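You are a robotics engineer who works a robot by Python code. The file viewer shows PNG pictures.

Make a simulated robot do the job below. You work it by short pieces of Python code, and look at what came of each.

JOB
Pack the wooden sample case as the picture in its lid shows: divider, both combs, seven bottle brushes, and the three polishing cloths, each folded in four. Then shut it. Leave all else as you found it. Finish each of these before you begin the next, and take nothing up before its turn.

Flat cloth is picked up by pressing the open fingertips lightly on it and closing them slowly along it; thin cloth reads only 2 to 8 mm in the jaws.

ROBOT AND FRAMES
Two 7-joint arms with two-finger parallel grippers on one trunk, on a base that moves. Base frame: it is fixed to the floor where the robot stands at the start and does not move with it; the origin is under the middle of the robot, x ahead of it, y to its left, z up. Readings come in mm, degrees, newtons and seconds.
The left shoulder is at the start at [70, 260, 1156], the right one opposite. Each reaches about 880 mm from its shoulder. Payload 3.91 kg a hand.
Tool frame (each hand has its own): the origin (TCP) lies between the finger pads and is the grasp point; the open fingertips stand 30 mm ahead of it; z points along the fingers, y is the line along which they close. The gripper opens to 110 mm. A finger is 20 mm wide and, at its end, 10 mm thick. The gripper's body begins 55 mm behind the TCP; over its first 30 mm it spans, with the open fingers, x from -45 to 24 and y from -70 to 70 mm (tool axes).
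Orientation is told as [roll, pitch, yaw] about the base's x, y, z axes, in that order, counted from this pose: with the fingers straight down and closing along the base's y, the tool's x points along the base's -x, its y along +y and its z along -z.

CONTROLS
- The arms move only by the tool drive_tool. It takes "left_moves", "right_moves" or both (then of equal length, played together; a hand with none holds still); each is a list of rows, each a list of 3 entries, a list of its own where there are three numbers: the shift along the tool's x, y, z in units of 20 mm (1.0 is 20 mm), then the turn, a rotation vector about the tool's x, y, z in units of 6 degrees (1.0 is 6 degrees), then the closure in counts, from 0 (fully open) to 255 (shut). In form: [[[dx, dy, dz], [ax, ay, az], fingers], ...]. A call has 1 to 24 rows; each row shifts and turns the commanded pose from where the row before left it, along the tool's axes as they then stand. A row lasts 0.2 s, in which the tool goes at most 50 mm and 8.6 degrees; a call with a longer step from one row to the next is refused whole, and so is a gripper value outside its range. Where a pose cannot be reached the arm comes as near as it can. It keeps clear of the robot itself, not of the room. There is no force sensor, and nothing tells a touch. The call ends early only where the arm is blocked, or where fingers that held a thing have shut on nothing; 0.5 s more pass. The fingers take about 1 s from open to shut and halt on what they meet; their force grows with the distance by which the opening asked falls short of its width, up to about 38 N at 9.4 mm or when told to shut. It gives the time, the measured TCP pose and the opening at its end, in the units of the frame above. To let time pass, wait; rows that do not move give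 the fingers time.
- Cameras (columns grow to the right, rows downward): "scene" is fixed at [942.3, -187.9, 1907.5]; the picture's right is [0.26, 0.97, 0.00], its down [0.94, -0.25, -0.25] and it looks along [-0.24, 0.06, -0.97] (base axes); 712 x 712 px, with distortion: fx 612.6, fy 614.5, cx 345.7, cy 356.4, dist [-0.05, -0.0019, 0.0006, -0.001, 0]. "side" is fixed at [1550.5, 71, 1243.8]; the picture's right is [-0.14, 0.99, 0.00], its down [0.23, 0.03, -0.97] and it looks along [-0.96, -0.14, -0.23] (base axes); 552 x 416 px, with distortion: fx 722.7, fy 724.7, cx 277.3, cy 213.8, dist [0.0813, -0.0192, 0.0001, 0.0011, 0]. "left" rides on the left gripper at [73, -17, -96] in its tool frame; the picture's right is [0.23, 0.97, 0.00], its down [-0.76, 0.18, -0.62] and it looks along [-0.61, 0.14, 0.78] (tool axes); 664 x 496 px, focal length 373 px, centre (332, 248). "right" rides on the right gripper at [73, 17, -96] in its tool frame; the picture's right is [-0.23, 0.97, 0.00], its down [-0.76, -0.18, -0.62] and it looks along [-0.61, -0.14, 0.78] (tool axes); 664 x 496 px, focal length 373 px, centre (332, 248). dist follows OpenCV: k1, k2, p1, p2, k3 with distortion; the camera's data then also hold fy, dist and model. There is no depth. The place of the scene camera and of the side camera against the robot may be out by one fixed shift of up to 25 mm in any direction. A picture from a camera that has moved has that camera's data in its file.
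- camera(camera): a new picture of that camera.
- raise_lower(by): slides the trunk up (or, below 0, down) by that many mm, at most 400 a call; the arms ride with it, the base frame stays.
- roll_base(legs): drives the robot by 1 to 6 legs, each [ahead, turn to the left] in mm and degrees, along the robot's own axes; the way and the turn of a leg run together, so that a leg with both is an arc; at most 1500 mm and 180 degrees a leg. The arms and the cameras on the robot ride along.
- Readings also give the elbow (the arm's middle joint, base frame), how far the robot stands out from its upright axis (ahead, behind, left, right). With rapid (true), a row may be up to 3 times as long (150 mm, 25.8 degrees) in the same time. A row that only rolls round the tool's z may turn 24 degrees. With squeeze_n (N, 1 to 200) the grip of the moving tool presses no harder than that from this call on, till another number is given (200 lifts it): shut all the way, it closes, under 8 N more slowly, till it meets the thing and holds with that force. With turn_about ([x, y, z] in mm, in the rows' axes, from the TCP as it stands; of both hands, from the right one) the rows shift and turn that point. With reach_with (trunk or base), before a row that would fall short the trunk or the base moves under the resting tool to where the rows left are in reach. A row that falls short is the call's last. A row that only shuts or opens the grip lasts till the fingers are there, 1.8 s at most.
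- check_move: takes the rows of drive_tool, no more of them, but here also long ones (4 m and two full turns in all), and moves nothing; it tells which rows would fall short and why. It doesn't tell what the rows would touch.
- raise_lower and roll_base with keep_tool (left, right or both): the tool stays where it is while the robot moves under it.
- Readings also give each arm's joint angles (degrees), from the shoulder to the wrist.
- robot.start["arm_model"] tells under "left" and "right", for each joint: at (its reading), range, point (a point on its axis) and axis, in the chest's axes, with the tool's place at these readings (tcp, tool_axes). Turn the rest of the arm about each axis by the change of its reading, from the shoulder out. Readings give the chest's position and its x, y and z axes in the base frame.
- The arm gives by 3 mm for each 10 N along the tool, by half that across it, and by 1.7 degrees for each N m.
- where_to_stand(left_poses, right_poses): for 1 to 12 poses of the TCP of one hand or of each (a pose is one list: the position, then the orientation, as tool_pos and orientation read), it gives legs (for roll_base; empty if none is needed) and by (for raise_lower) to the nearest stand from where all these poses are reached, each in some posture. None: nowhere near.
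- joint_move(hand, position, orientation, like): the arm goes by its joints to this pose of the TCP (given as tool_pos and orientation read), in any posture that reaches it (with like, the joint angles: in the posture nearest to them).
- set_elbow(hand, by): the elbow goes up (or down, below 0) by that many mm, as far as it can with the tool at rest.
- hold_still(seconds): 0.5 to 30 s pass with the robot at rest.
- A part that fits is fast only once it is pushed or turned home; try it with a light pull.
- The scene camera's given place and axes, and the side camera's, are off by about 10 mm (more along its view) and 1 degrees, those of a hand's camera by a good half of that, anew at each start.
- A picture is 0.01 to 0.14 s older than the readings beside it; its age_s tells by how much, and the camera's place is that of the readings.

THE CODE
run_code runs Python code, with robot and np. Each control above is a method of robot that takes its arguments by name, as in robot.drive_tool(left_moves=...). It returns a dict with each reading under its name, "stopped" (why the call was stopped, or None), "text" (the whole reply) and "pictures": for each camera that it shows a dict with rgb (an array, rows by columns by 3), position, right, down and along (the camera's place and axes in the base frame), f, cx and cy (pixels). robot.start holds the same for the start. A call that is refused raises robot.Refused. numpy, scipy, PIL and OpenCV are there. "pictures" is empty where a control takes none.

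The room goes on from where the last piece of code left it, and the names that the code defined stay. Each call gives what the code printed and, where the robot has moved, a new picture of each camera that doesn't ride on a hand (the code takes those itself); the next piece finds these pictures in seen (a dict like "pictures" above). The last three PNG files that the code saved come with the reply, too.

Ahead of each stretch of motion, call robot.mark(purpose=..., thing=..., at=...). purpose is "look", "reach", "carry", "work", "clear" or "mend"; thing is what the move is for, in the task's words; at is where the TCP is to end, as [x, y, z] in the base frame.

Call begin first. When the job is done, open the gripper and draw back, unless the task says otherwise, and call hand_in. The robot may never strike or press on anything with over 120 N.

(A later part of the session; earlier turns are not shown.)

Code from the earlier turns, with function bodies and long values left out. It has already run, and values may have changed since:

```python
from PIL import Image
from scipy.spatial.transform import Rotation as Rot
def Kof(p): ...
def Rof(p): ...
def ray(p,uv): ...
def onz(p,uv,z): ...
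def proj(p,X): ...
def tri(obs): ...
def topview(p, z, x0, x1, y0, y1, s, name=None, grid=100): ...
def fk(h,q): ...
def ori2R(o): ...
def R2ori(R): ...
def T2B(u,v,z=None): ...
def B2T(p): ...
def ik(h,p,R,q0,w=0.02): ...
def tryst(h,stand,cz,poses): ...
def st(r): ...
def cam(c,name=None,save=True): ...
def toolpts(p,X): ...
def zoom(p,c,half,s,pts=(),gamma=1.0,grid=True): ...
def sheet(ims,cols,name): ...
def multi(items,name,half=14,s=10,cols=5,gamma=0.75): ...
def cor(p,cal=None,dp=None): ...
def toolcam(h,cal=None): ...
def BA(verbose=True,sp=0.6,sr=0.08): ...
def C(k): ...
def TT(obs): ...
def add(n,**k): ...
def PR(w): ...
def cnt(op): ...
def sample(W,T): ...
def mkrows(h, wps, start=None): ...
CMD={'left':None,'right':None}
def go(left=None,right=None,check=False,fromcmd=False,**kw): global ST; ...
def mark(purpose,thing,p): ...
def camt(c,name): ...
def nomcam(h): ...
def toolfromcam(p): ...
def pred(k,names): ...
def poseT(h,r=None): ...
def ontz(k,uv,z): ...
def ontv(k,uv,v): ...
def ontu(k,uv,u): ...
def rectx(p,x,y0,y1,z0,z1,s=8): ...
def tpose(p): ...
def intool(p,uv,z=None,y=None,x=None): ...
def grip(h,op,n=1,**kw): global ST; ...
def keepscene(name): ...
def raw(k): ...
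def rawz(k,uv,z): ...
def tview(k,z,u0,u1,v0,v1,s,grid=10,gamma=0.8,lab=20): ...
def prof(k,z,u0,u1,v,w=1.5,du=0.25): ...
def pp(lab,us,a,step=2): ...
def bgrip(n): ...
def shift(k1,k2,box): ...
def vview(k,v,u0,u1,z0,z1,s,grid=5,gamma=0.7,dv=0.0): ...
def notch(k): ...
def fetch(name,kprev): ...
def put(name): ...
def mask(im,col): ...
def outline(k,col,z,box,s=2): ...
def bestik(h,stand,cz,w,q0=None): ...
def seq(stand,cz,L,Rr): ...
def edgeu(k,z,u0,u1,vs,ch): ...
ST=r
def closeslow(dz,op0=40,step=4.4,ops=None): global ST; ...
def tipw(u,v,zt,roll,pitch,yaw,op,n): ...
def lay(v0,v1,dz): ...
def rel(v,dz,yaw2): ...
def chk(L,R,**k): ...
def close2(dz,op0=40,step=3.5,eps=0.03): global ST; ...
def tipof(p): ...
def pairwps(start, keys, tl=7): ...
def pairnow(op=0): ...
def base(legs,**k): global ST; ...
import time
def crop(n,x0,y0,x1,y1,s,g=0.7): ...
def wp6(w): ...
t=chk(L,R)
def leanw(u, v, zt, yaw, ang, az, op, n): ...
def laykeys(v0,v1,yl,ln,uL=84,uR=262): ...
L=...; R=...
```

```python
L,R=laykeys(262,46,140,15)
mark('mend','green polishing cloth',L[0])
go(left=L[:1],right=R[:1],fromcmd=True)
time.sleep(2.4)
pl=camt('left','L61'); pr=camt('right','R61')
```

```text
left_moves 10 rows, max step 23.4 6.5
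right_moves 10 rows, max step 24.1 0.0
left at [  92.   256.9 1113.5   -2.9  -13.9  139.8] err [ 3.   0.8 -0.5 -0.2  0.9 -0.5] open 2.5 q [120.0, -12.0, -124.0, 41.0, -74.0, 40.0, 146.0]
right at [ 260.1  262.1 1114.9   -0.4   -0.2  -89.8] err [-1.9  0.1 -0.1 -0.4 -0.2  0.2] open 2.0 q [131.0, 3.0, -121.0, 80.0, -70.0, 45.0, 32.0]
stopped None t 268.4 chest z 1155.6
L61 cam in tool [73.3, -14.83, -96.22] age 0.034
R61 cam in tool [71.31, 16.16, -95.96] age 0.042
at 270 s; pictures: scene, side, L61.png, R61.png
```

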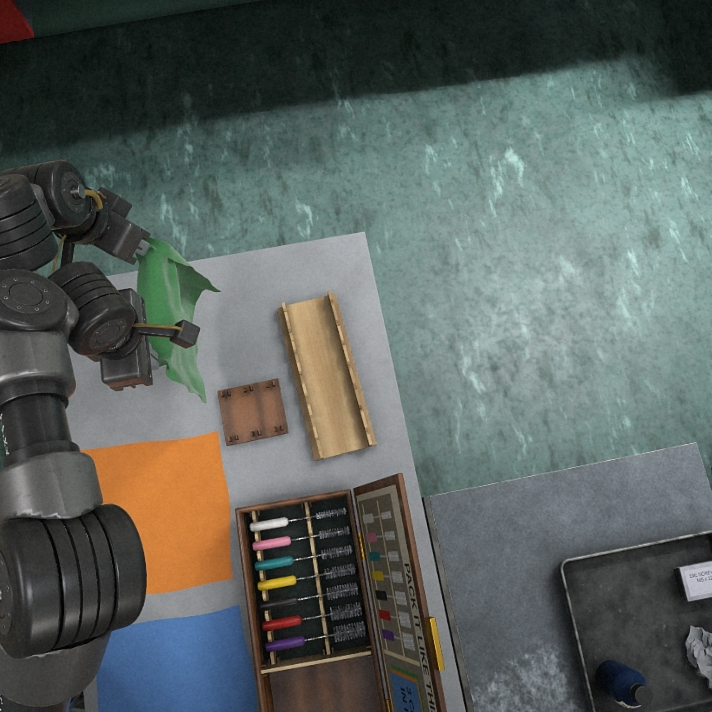

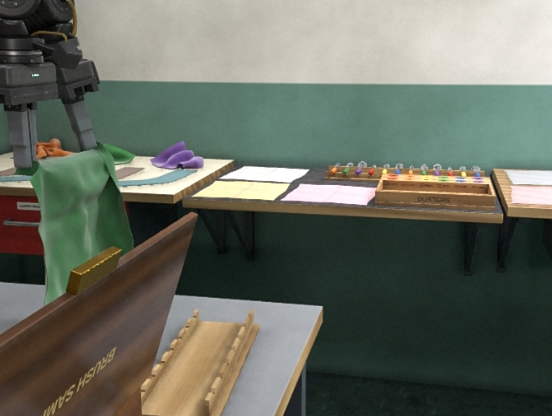

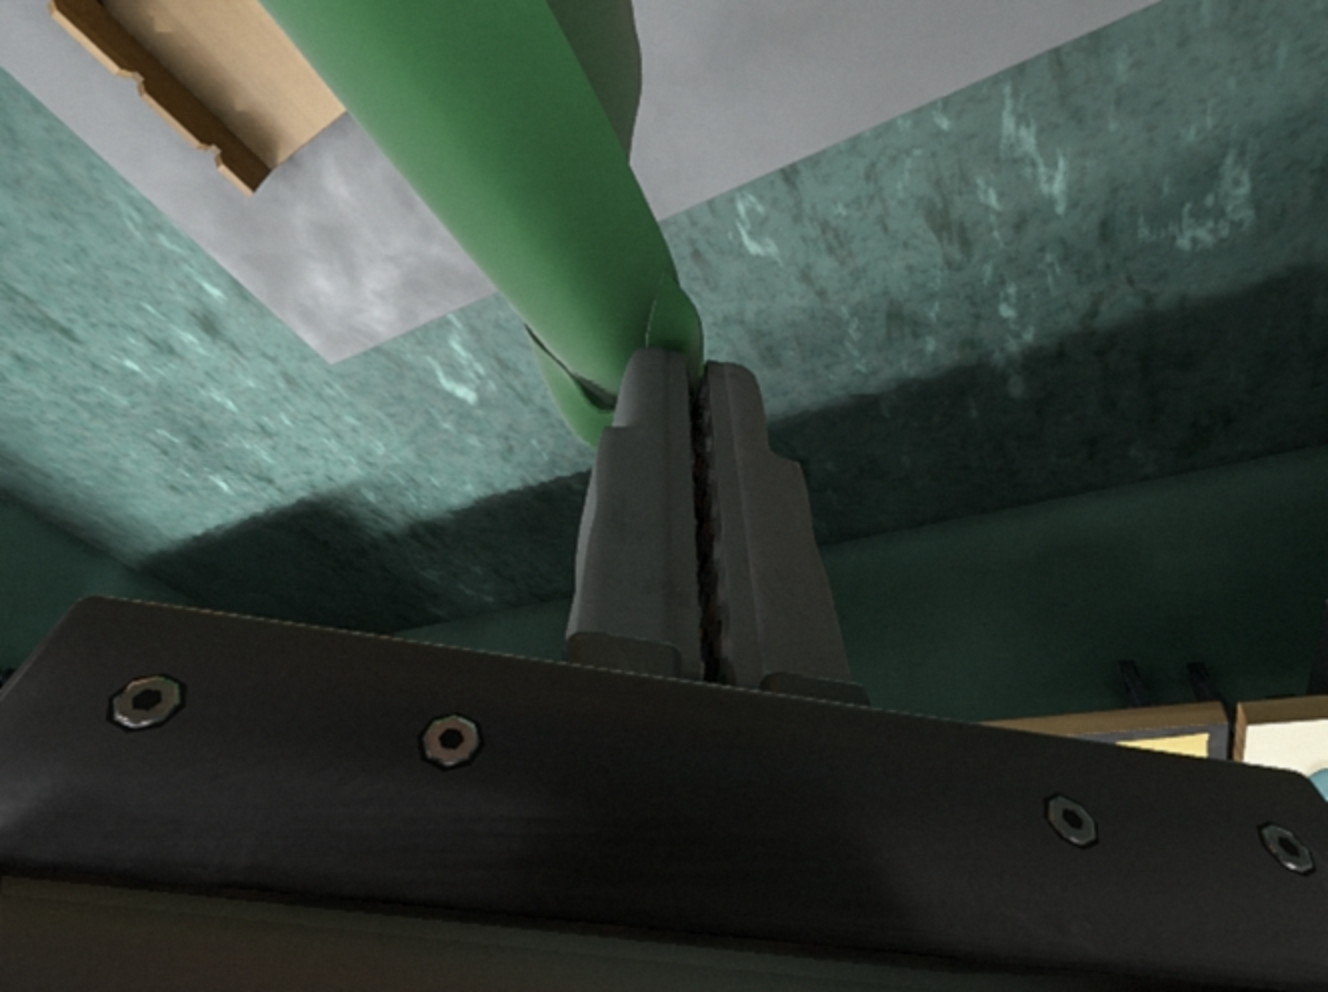

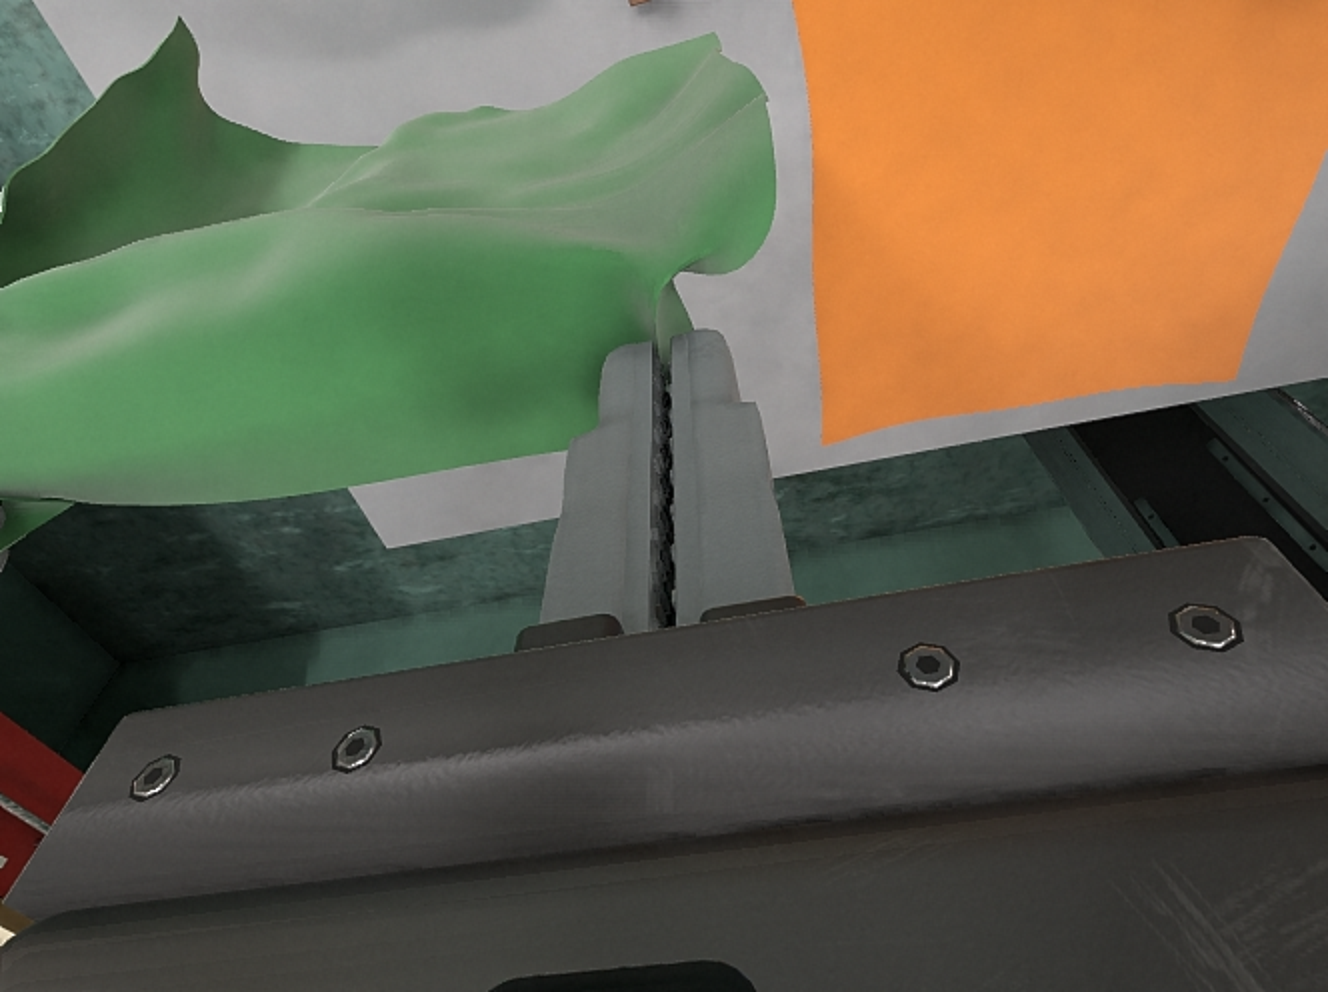

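```python
L,R=laykeys(262,46,140,15,uL=88,uR=258)
t=chk(L[1:],R[1:]); print(t)
mark('mend','green polishing cloth',L[-1])
go(left=L[1:],right=R[1:],fromcmd=True)
pl=camt('left','L62'); pr=camt('right','R62')
```

```text
every row is in reach
left_moves 14 rows, max step 31.0 1.7
right_moves 14 rows, max step 31.6 0.0
left at [ 89.8  44.8 861.8  -0.7  -3.  139.7] err [ 0.8 -0.   0.9 -0.2 -0.  -0.3] open 2.2 q [102.0, 24.0, -117.0, 100.0, -65.0, 4.0, 166.0]
right at [257.7  46.2 861.    0.   -0.1 -90. ] err [-0.3  0.2  0.   0.  -0.1  0. ] open 2.0 q [105.0, -15.0, -115.0, 95.0, -60.0, 12.0, 68.0]
stopped None t 272.9 chest z 1155.9
L62 cam in tool [72.86, -15.31, -95.86] age 0.054
R62 cam in tool [72.01, 16.24, -95.73] age 0.029
at 273 s; pictures: scene, side, L62.png, R62.png
```

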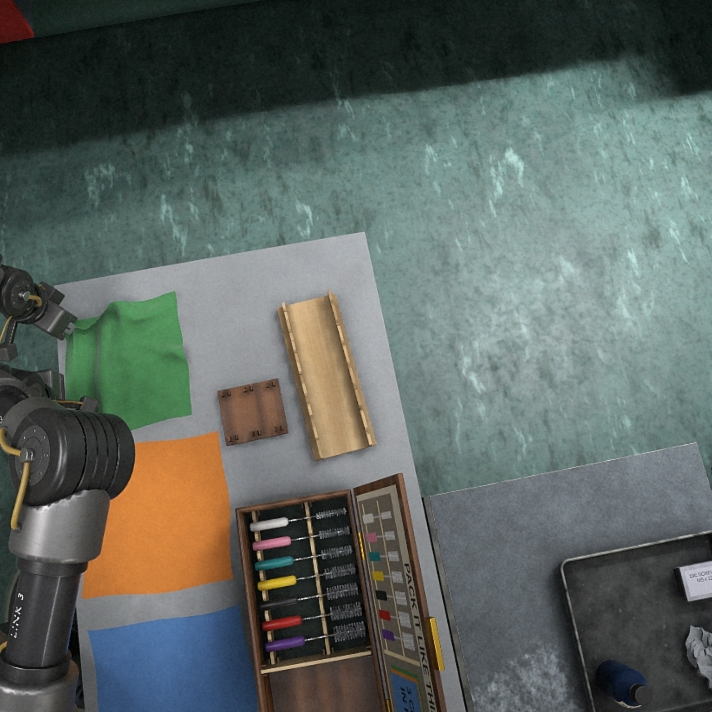

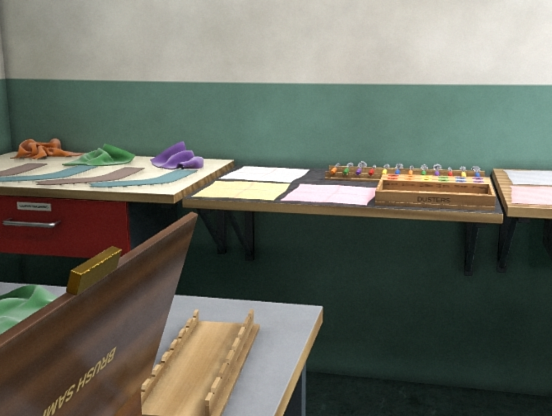

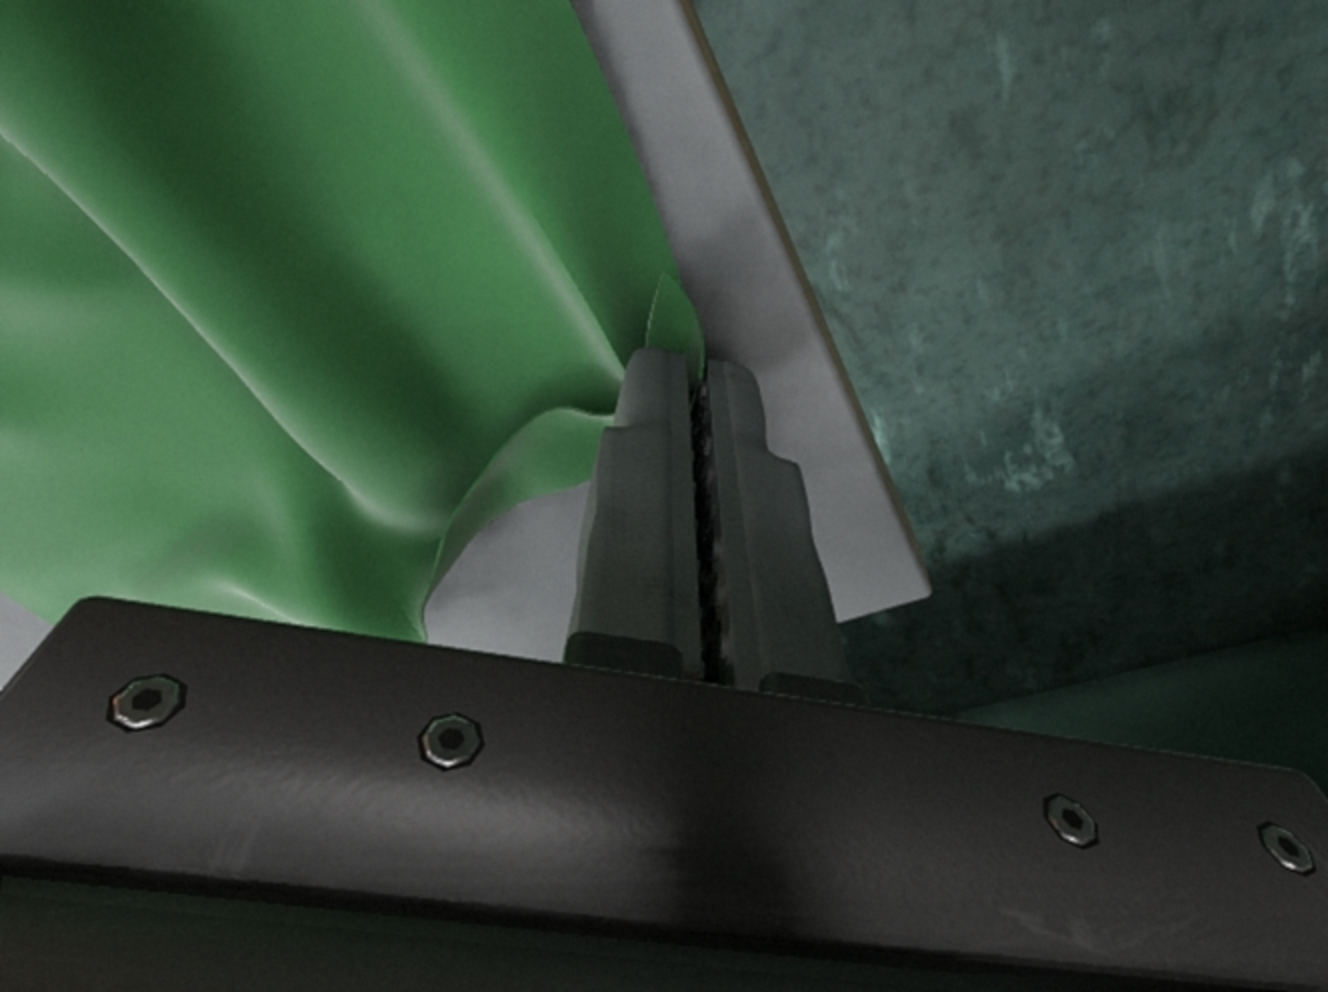

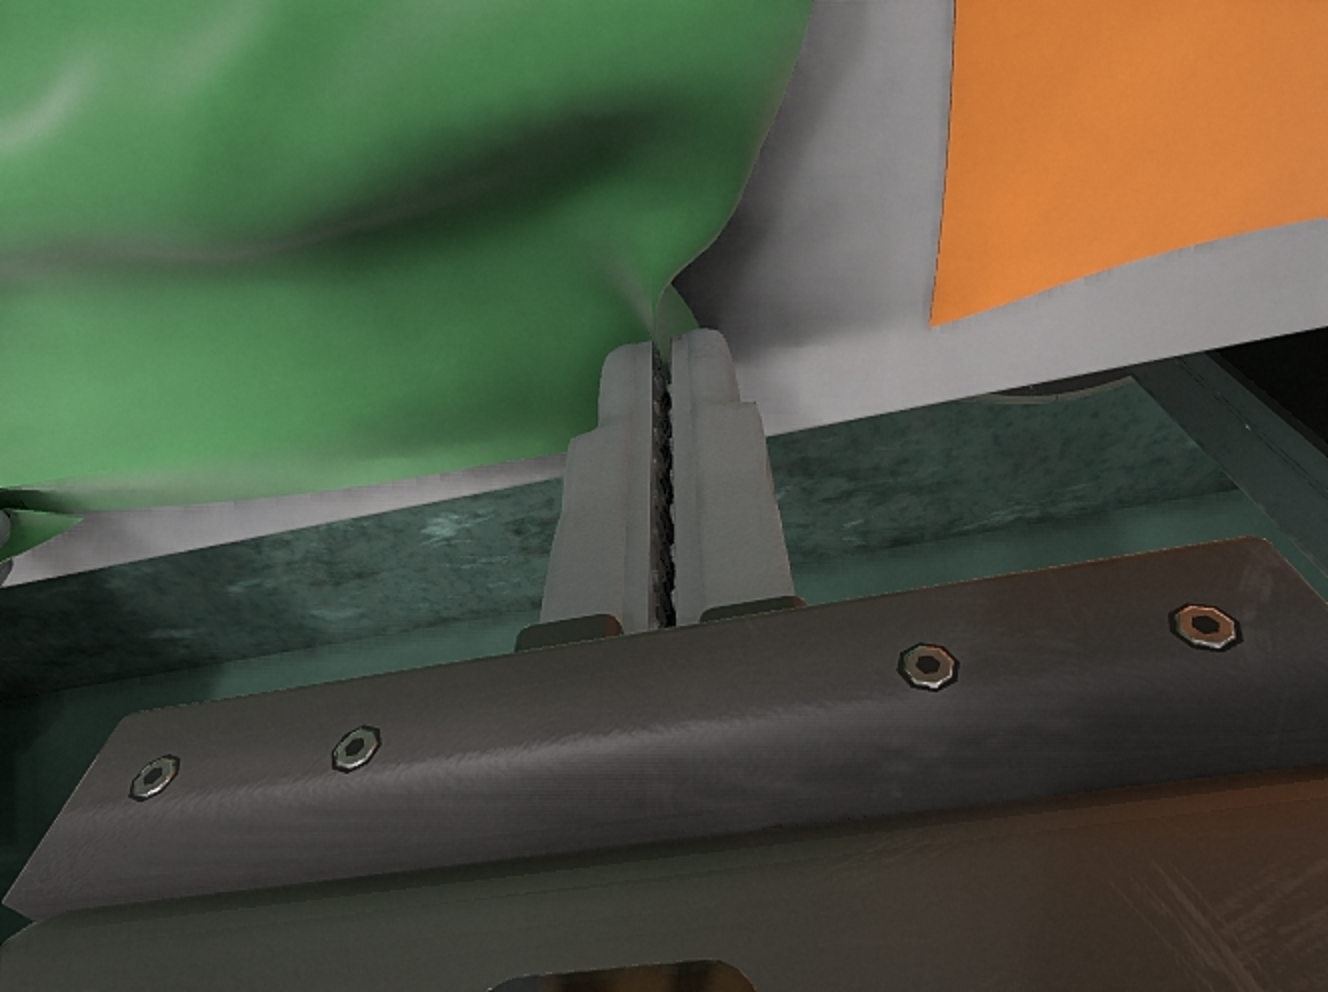

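```python
L=[leanw(88,45,830.5,140,3,130,16,2),leanw(86,44,830.5,138,3,130,22,2),leanw(62,40,834,130,2,130,22,3),leanw(58,42,872,122,0,130,30,3),tipw(115,48,900,0,0,104,40,4),tipw(172,48,895,0,0,90,40,4)]
R=[tipw(258,45.5,830.5,0,0,-90,16,2),tipw(259,45.5,831,0,0,-90,22,2),tipw(262,48,870,0,0,-90,26,3),tipw(250,100,915,0,0,-90,32,3),tipw(205,195,925,0,0,-90,40,4),tipw(168,243,900,0,0,-90,40,4)]
t=chk(L,R); print(t)
if 'every row' in t:
    mark('mend','green polishing cloth',L[-1])
    go(left=L,right=R,fromcmd=True)
    pl=camt('left','L63'); pr=camt('right','R63'); cam('scene','S63',save=False)
    Image.fromarray(np.hstack([tview('S63',820,20,320,0,300,1.7),tview('R63',820,20,320,0,300,1.7),tview('L63',820,20,320,0,300,1.7)])).save('t1.png')
```

```text
every row is in reach
left_moves 18 rows, max step 20.0 4.9
right_moves 18 rows, max step 29.2 0.0
left at [171.6  48.2 925.    0.2   0.1  89.9] err [-0.4  0.2  0.   0.2  0.1 -0.1] open 39.5 q [112.0, 17.0, -116.0, 111.0, -64.0, 13.0, 134.0]
right at [168.2 243.1 929.8  -0.   -0.2 -89.9] err [ 0.2  0.1 -0.2 -0.  -0.2  0.1] open 39.8 q [109.0, -11.0, -129.0, 60.0, -60.0, 37.0, 33.0]
stopped None t 282.2 chest z 1154.6
L63 cam in tool [74.25, -16.12, -95.93] age 0.047
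R63 cam in tool [71.79, 16.17, -95.85] age 0.055
at 282 s; pictures: scene, side, L63.png, R63.png, t1.png
```

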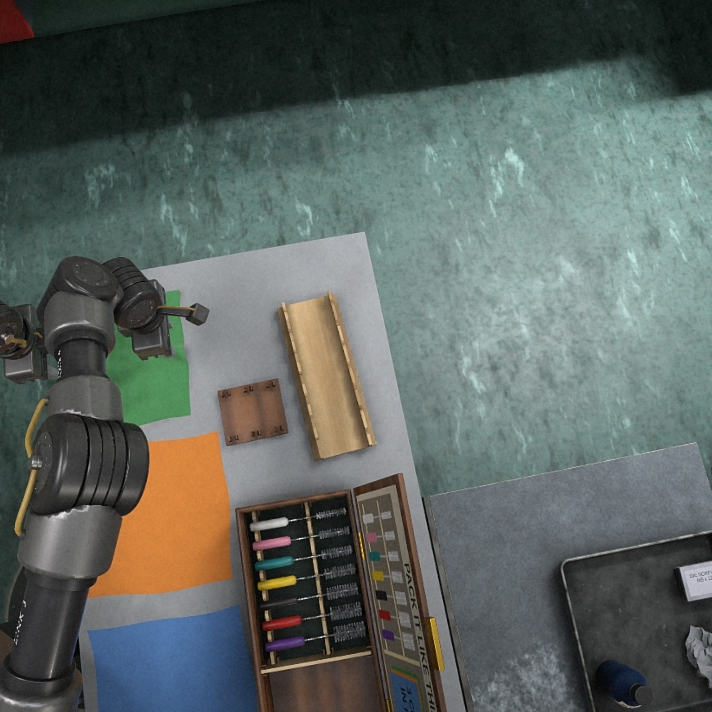

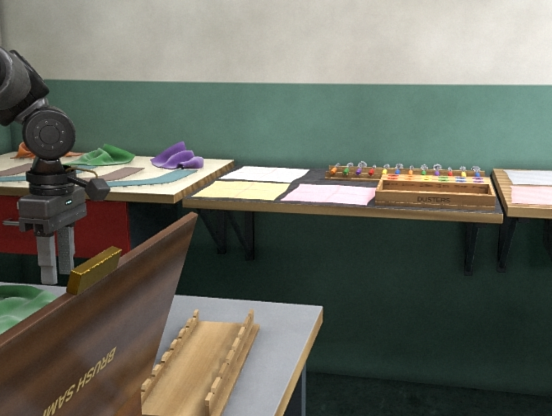

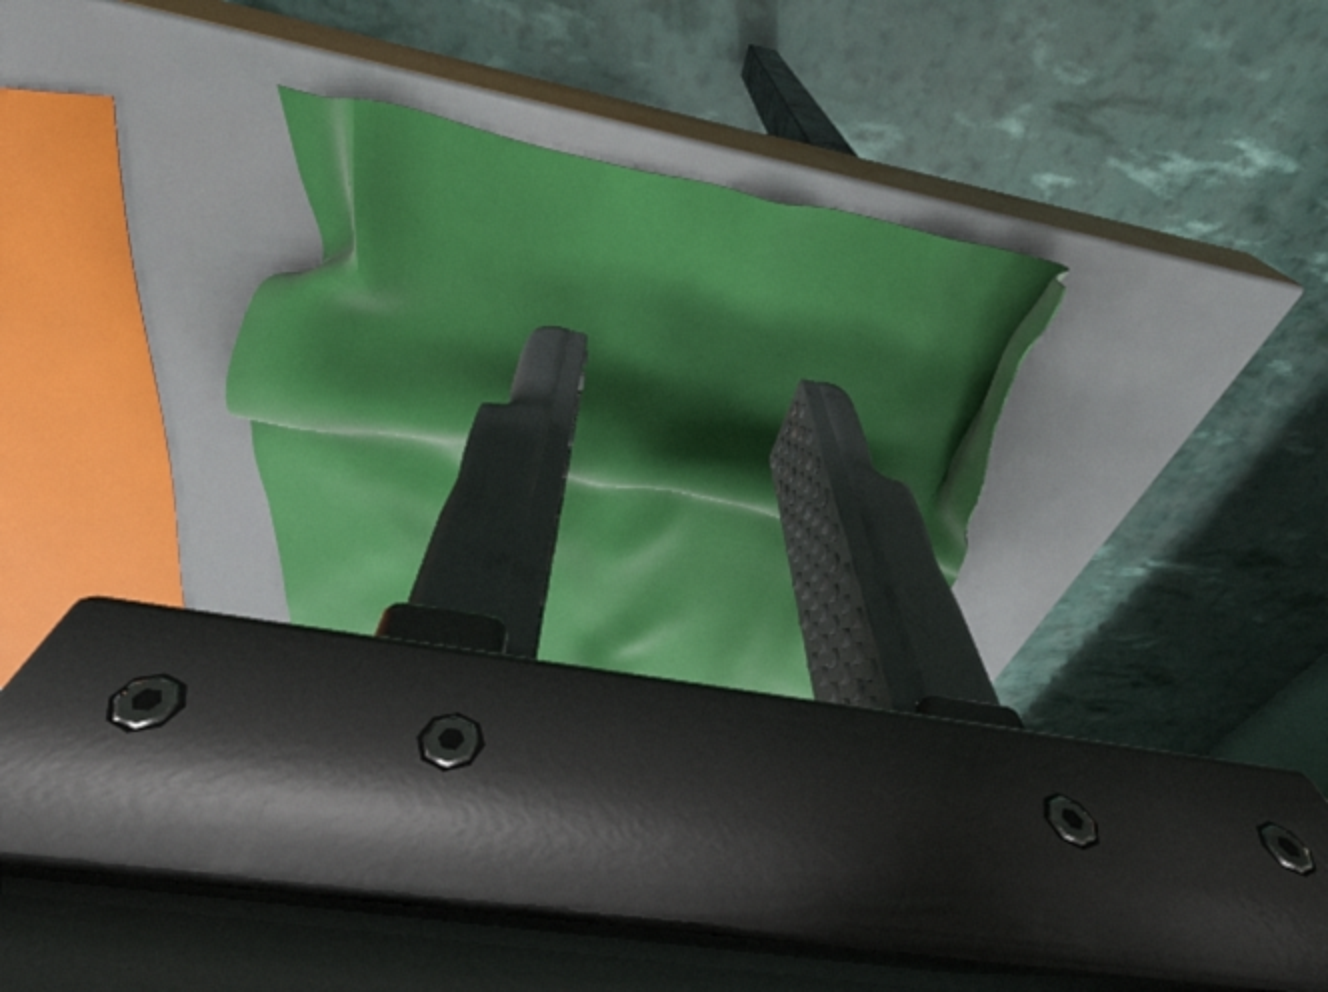

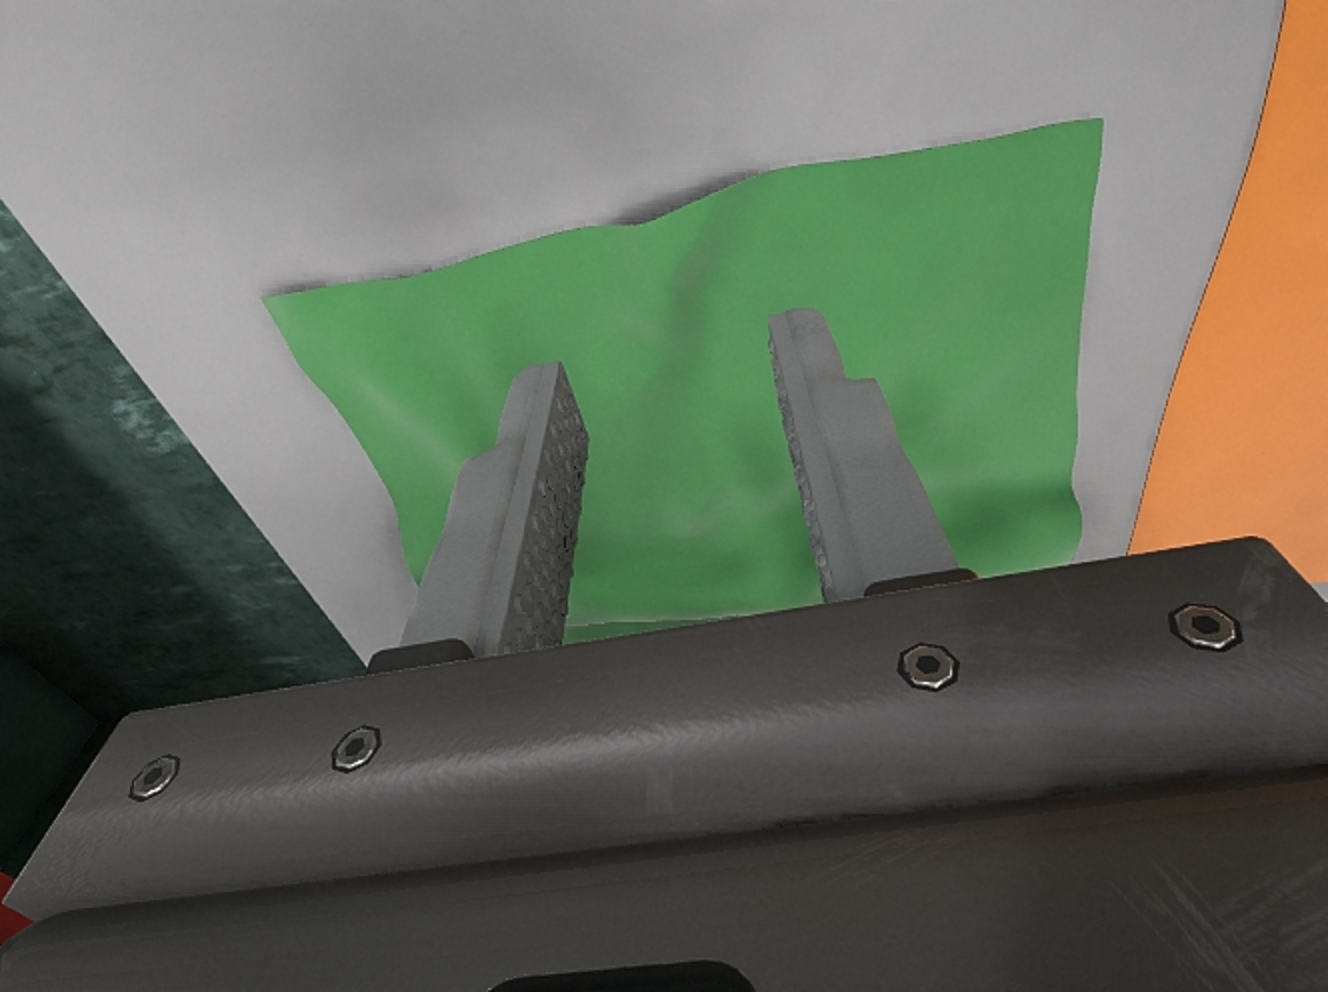

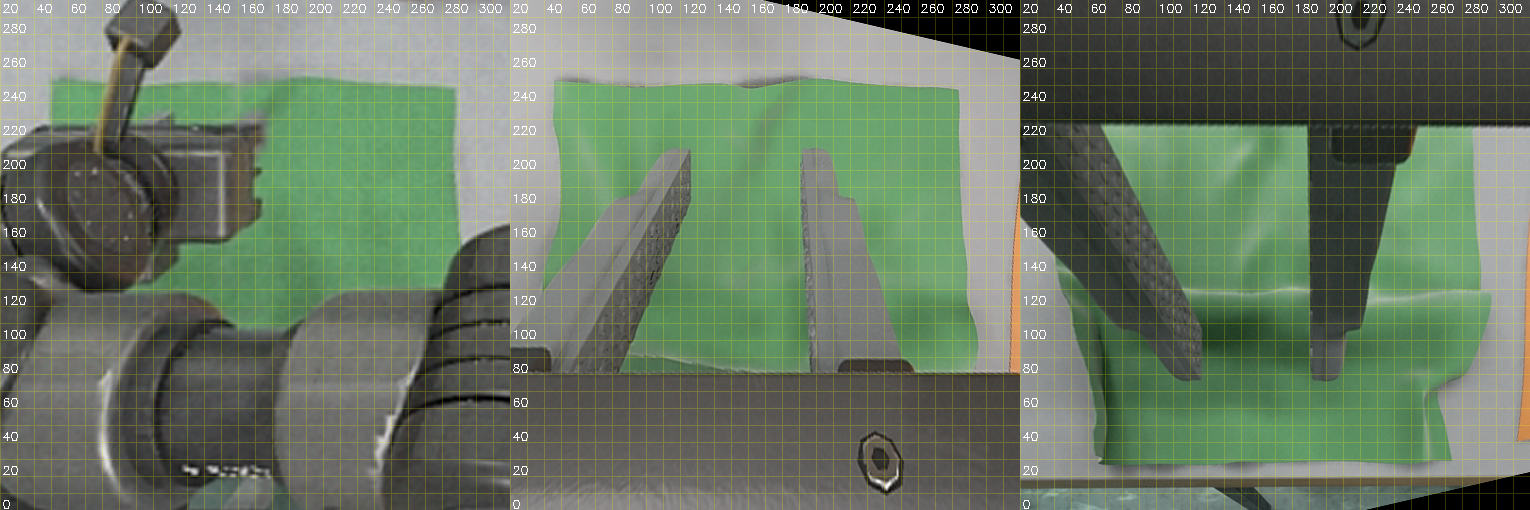

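```python
L=[tipw(160,41.5,838,0,0,90,40,4),tipw(159,41.5,819.0,0,0,90,40,4)]
R=[tipw(156,236,840,0,0,-90,40,4),tipw(155,235.5,819.8,0,0,-90,40,4)]
mark('mend','green polishing cloth',L[-1])
go(left=L,right=R,fromcmd=True)
lag={h:poseT(h)[2]-CMD[h][2] for h in ('left','right')}; print(lag)
close2({h:float(np.clip(lag[h]-2.2,-2,1)) for h in lag},op0=40,step=4.4,eps=0.04)
pl=camt('left','L64'); pr=camt('right','R64')
```

```text
left_moves 8 rows, max step 17.4 0.0
right_moves 8 rows, max step 18.3 0.0
left at [158.7  41.4 851.2   0.1  -0.   89.9] err [-0.3 -0.1  2.2  0.1 -0.  -0.1] open 39.5 q [104.0, 18.0, -120.0, 108.0, -62.0, 5.0, 130.0]
right at [154.8 235.7 852.   -0.1   0.  -89.9] err [-0.2  0.2  2.2 -0.1  0.   0.1] open 39.5 q [98.0, -15.0, -128.0, 48.0, -63.0, 31.0, 26.0]
stopped None t 284.2 chest z 1154.4
{'left': np.float64(2.25), 'right': np.float64(2.199999999999932)}
left [159.3  41.5 851.3   0.    0.   90.2] lag 2.7 open 2.0
right [155.  235.4 852.   -0.2   0.2 -90. ] lag 2.6 open 2.5
None 302.1
L64 cam in tool [74.15, -16.27, -95.9] age 0.052
R64 cam in tool [72.04, 16.35, -95.71] age 0.026
at 302 s; pictures: scene, side, L64.png, R64.png
```

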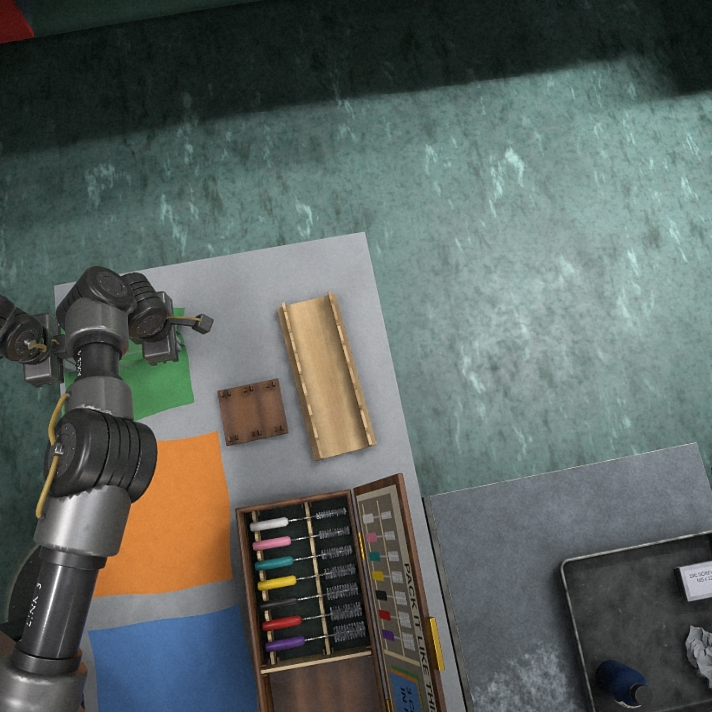

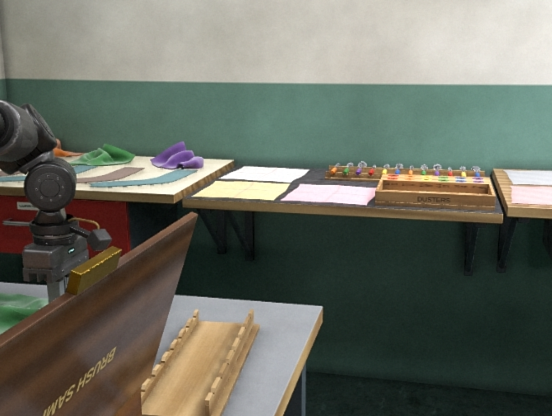

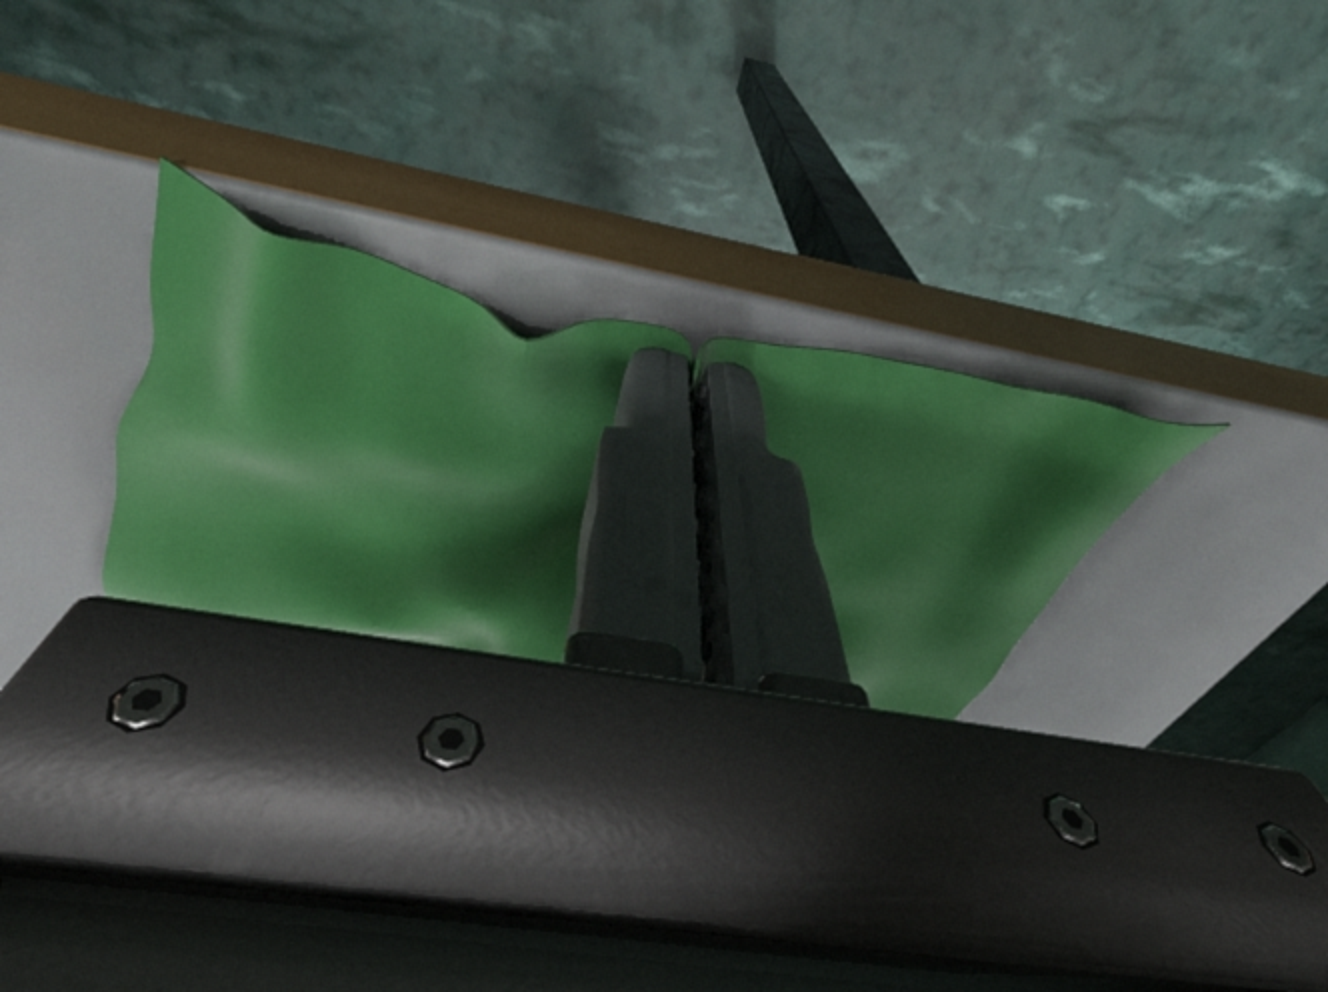

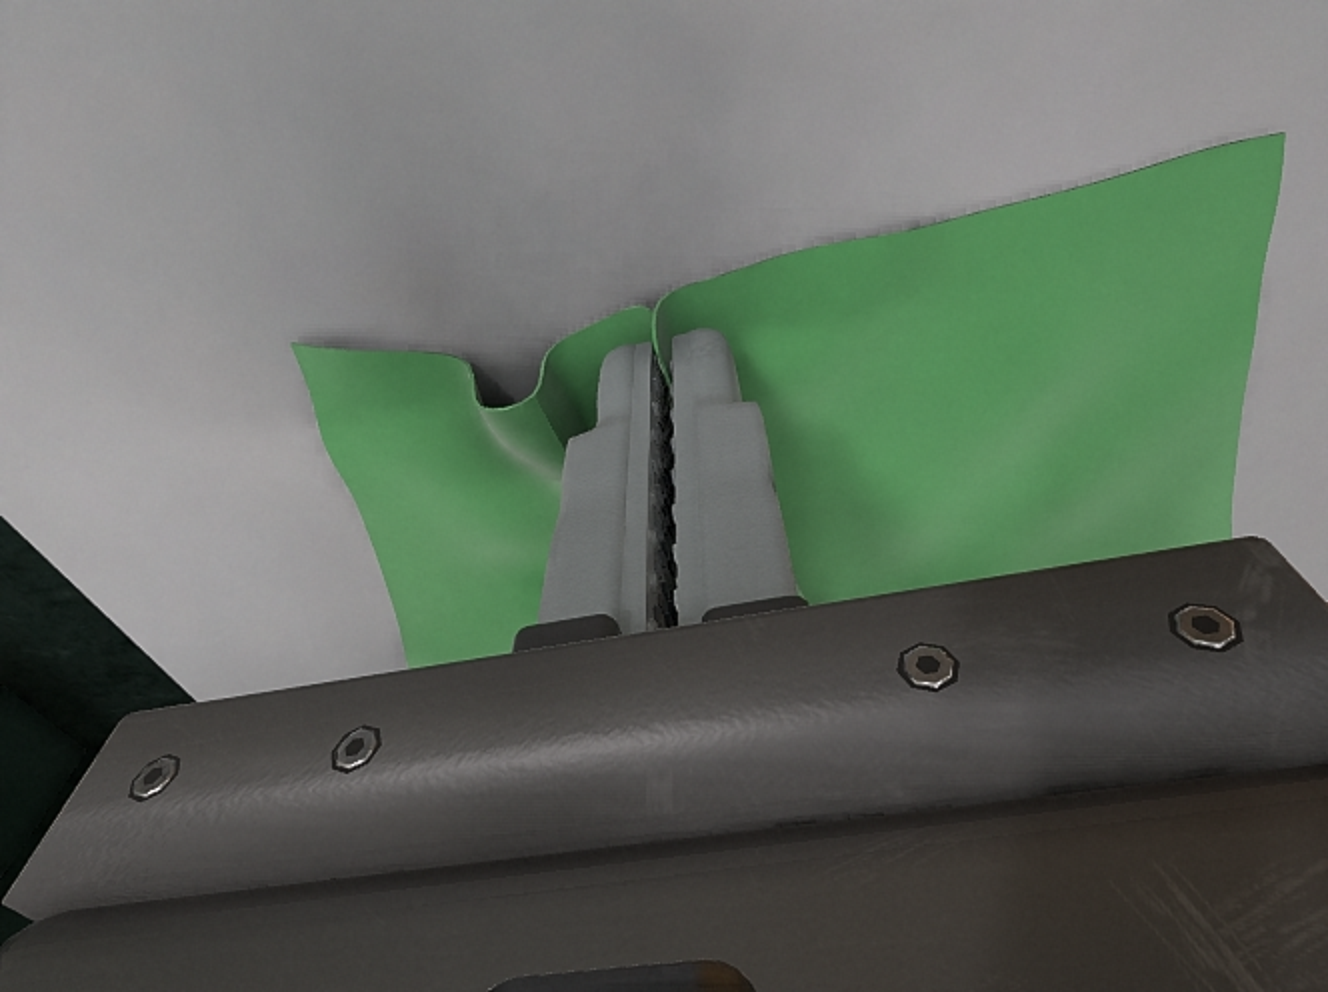

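```python
u0=136
L=[tipw(156,44,860,0,0,90,0,4),tipw(u0,50,952,0,0,90,0,7)]
R=[tipw(153,250,860,0,0,-90,0,4),tipw(u0,265,952,0,0,-90,0,7)]
t=chk(L,R); print(t)
if 'every row' in t:
    mark('mend','green polishing cloth',L[-1])
    go(left=L,right=R,fromcmd=True)
    time.sleep(1.5)
    pl=camt('left','L65'); pr=camt('right','R65')
```

```text
every row is in reach
left_moves 11 rows, max step 16.2 0.0
right_moves 11 rows, max step 16.3 0.0
left at [135.   50.1 982.    0.    0.   90.1] err [-1.   0.1  0.   0.   0.   0.1] open 2.0 q [118.0, 20.0, -116.0, 106.0, -68.0, 21.0, 126.0]
right at [135.8 265.  982.4  -0.1   0.  -89.9] err [-0.2 -0.   0.4 -0.1  0.   0.1] open 2.5 q [108.0, -21.0, -141.0, 35.0, -66.0, 56.0, 18.0]
stopped None t 304.9 chest z 1155.0
L65 cam in tool [74.22, -16.41, -95.8] age 0.039
R65 cam in tool [71.99, 16.81, -95.43] age 0.047
at 306 s; pictures: scene, side, L65.png, R65.png
```

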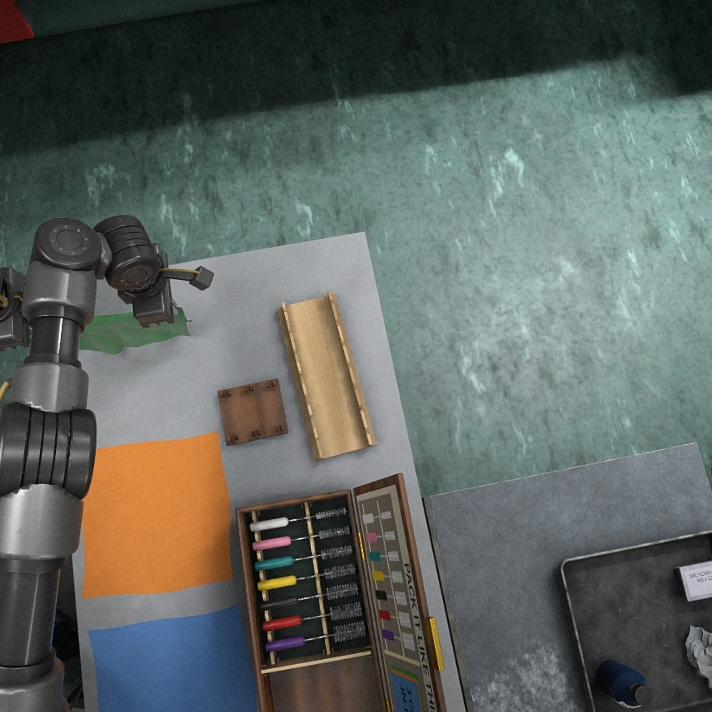

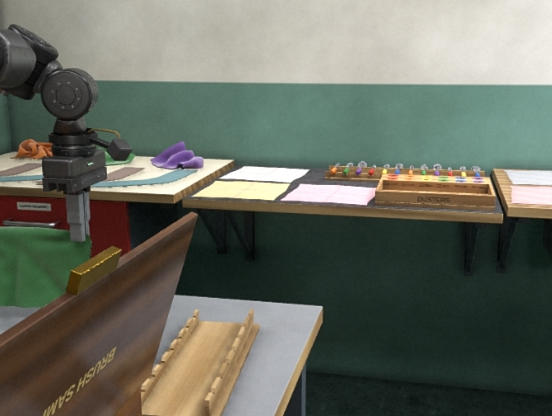

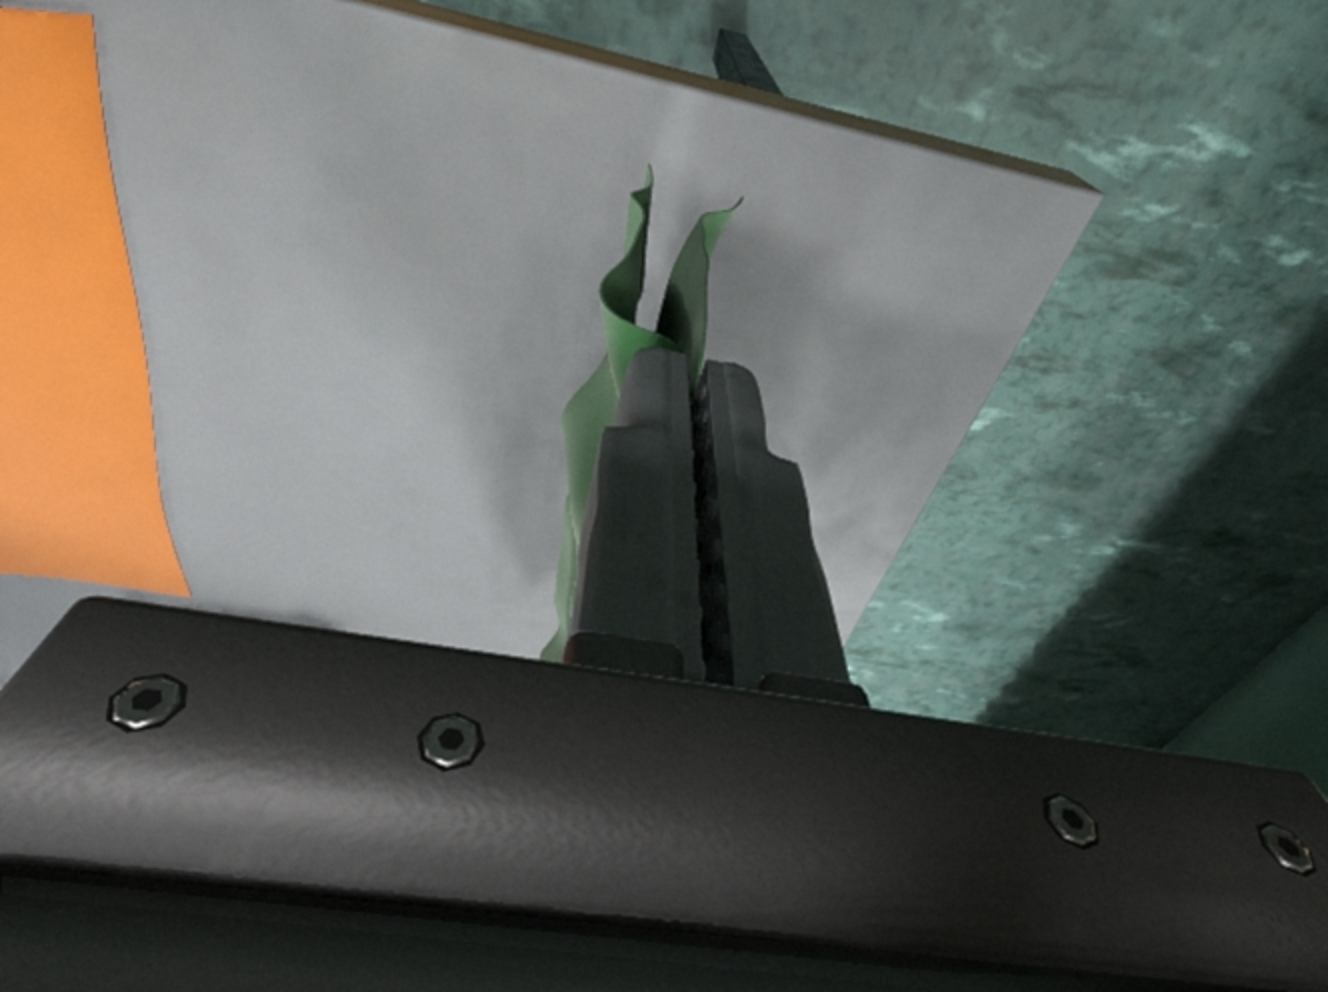

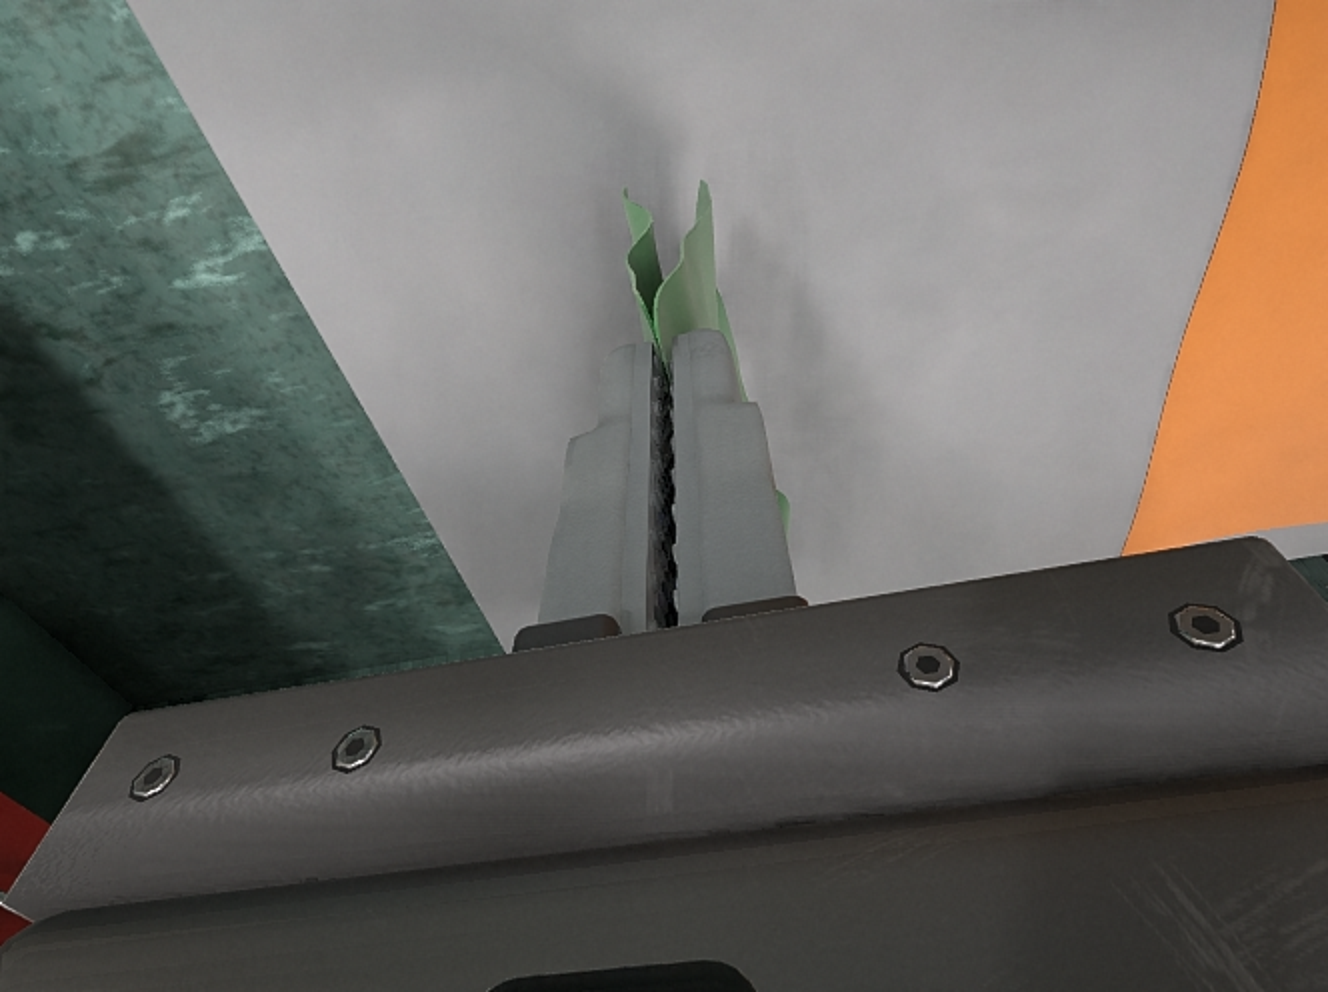

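```python
prof=[(20,934,2,3),(60,910,7,3),(100,874,13,3),(128,844,18,3),(142,829,20,3)]
L=[leanw(u0+d,50,z,90,a,180,0,n) for d,z,a,n in prof]; R=[leanw(u0+d,266,z,-90,a,180,0,n) for d,z,a,n in prof]
t=chk(L,R); print(t)
if 'every row' in t:
    mark('mend','green polishing cloth',L[-1])
    go(left=L,right=R,fromcmd=True)
    pl=camt('left','L66'); pr=camt('right','R66')
    Image.fromarray(np.hstack([tview('R66',820,130,320,10,310,2.6),tview('L66',820,130,320,10,310,2.6)])).save('t1.png')
```

```text
every row is in reach
left_moves 15 rows, max step 19.8 2.1
right_moves 15 rows, max step 19.8 2.1
left at [287.9  50.3 857.8  19.9  -0.2  90.1] err [-0.3  0.3  0.6 -0.1 -0.2  0.1] open 2.0 q [106.0, -11.0, -119.0, 121.0, -74.0, -5.0, 171.0]
right at [288.8 265.8 857.4 -20.    0.  -90.1] err [ 0.6 -0.2  0.2 -0.  -0.  -0.1] open 2.2 q [98.0, 23.0, -112.0, 107.0, -54.0, -12.0, 40.0]
stopped None t 309.2 chest z 1155.2
L66 cam in tool [74.02, -16.08, -95.75] age 0.026
R66 cam in tool [71.97, 16.38, -95.46] age 0.034
at 309 s; pictures: scene, side, L66.png, R66.png, t1.png
```

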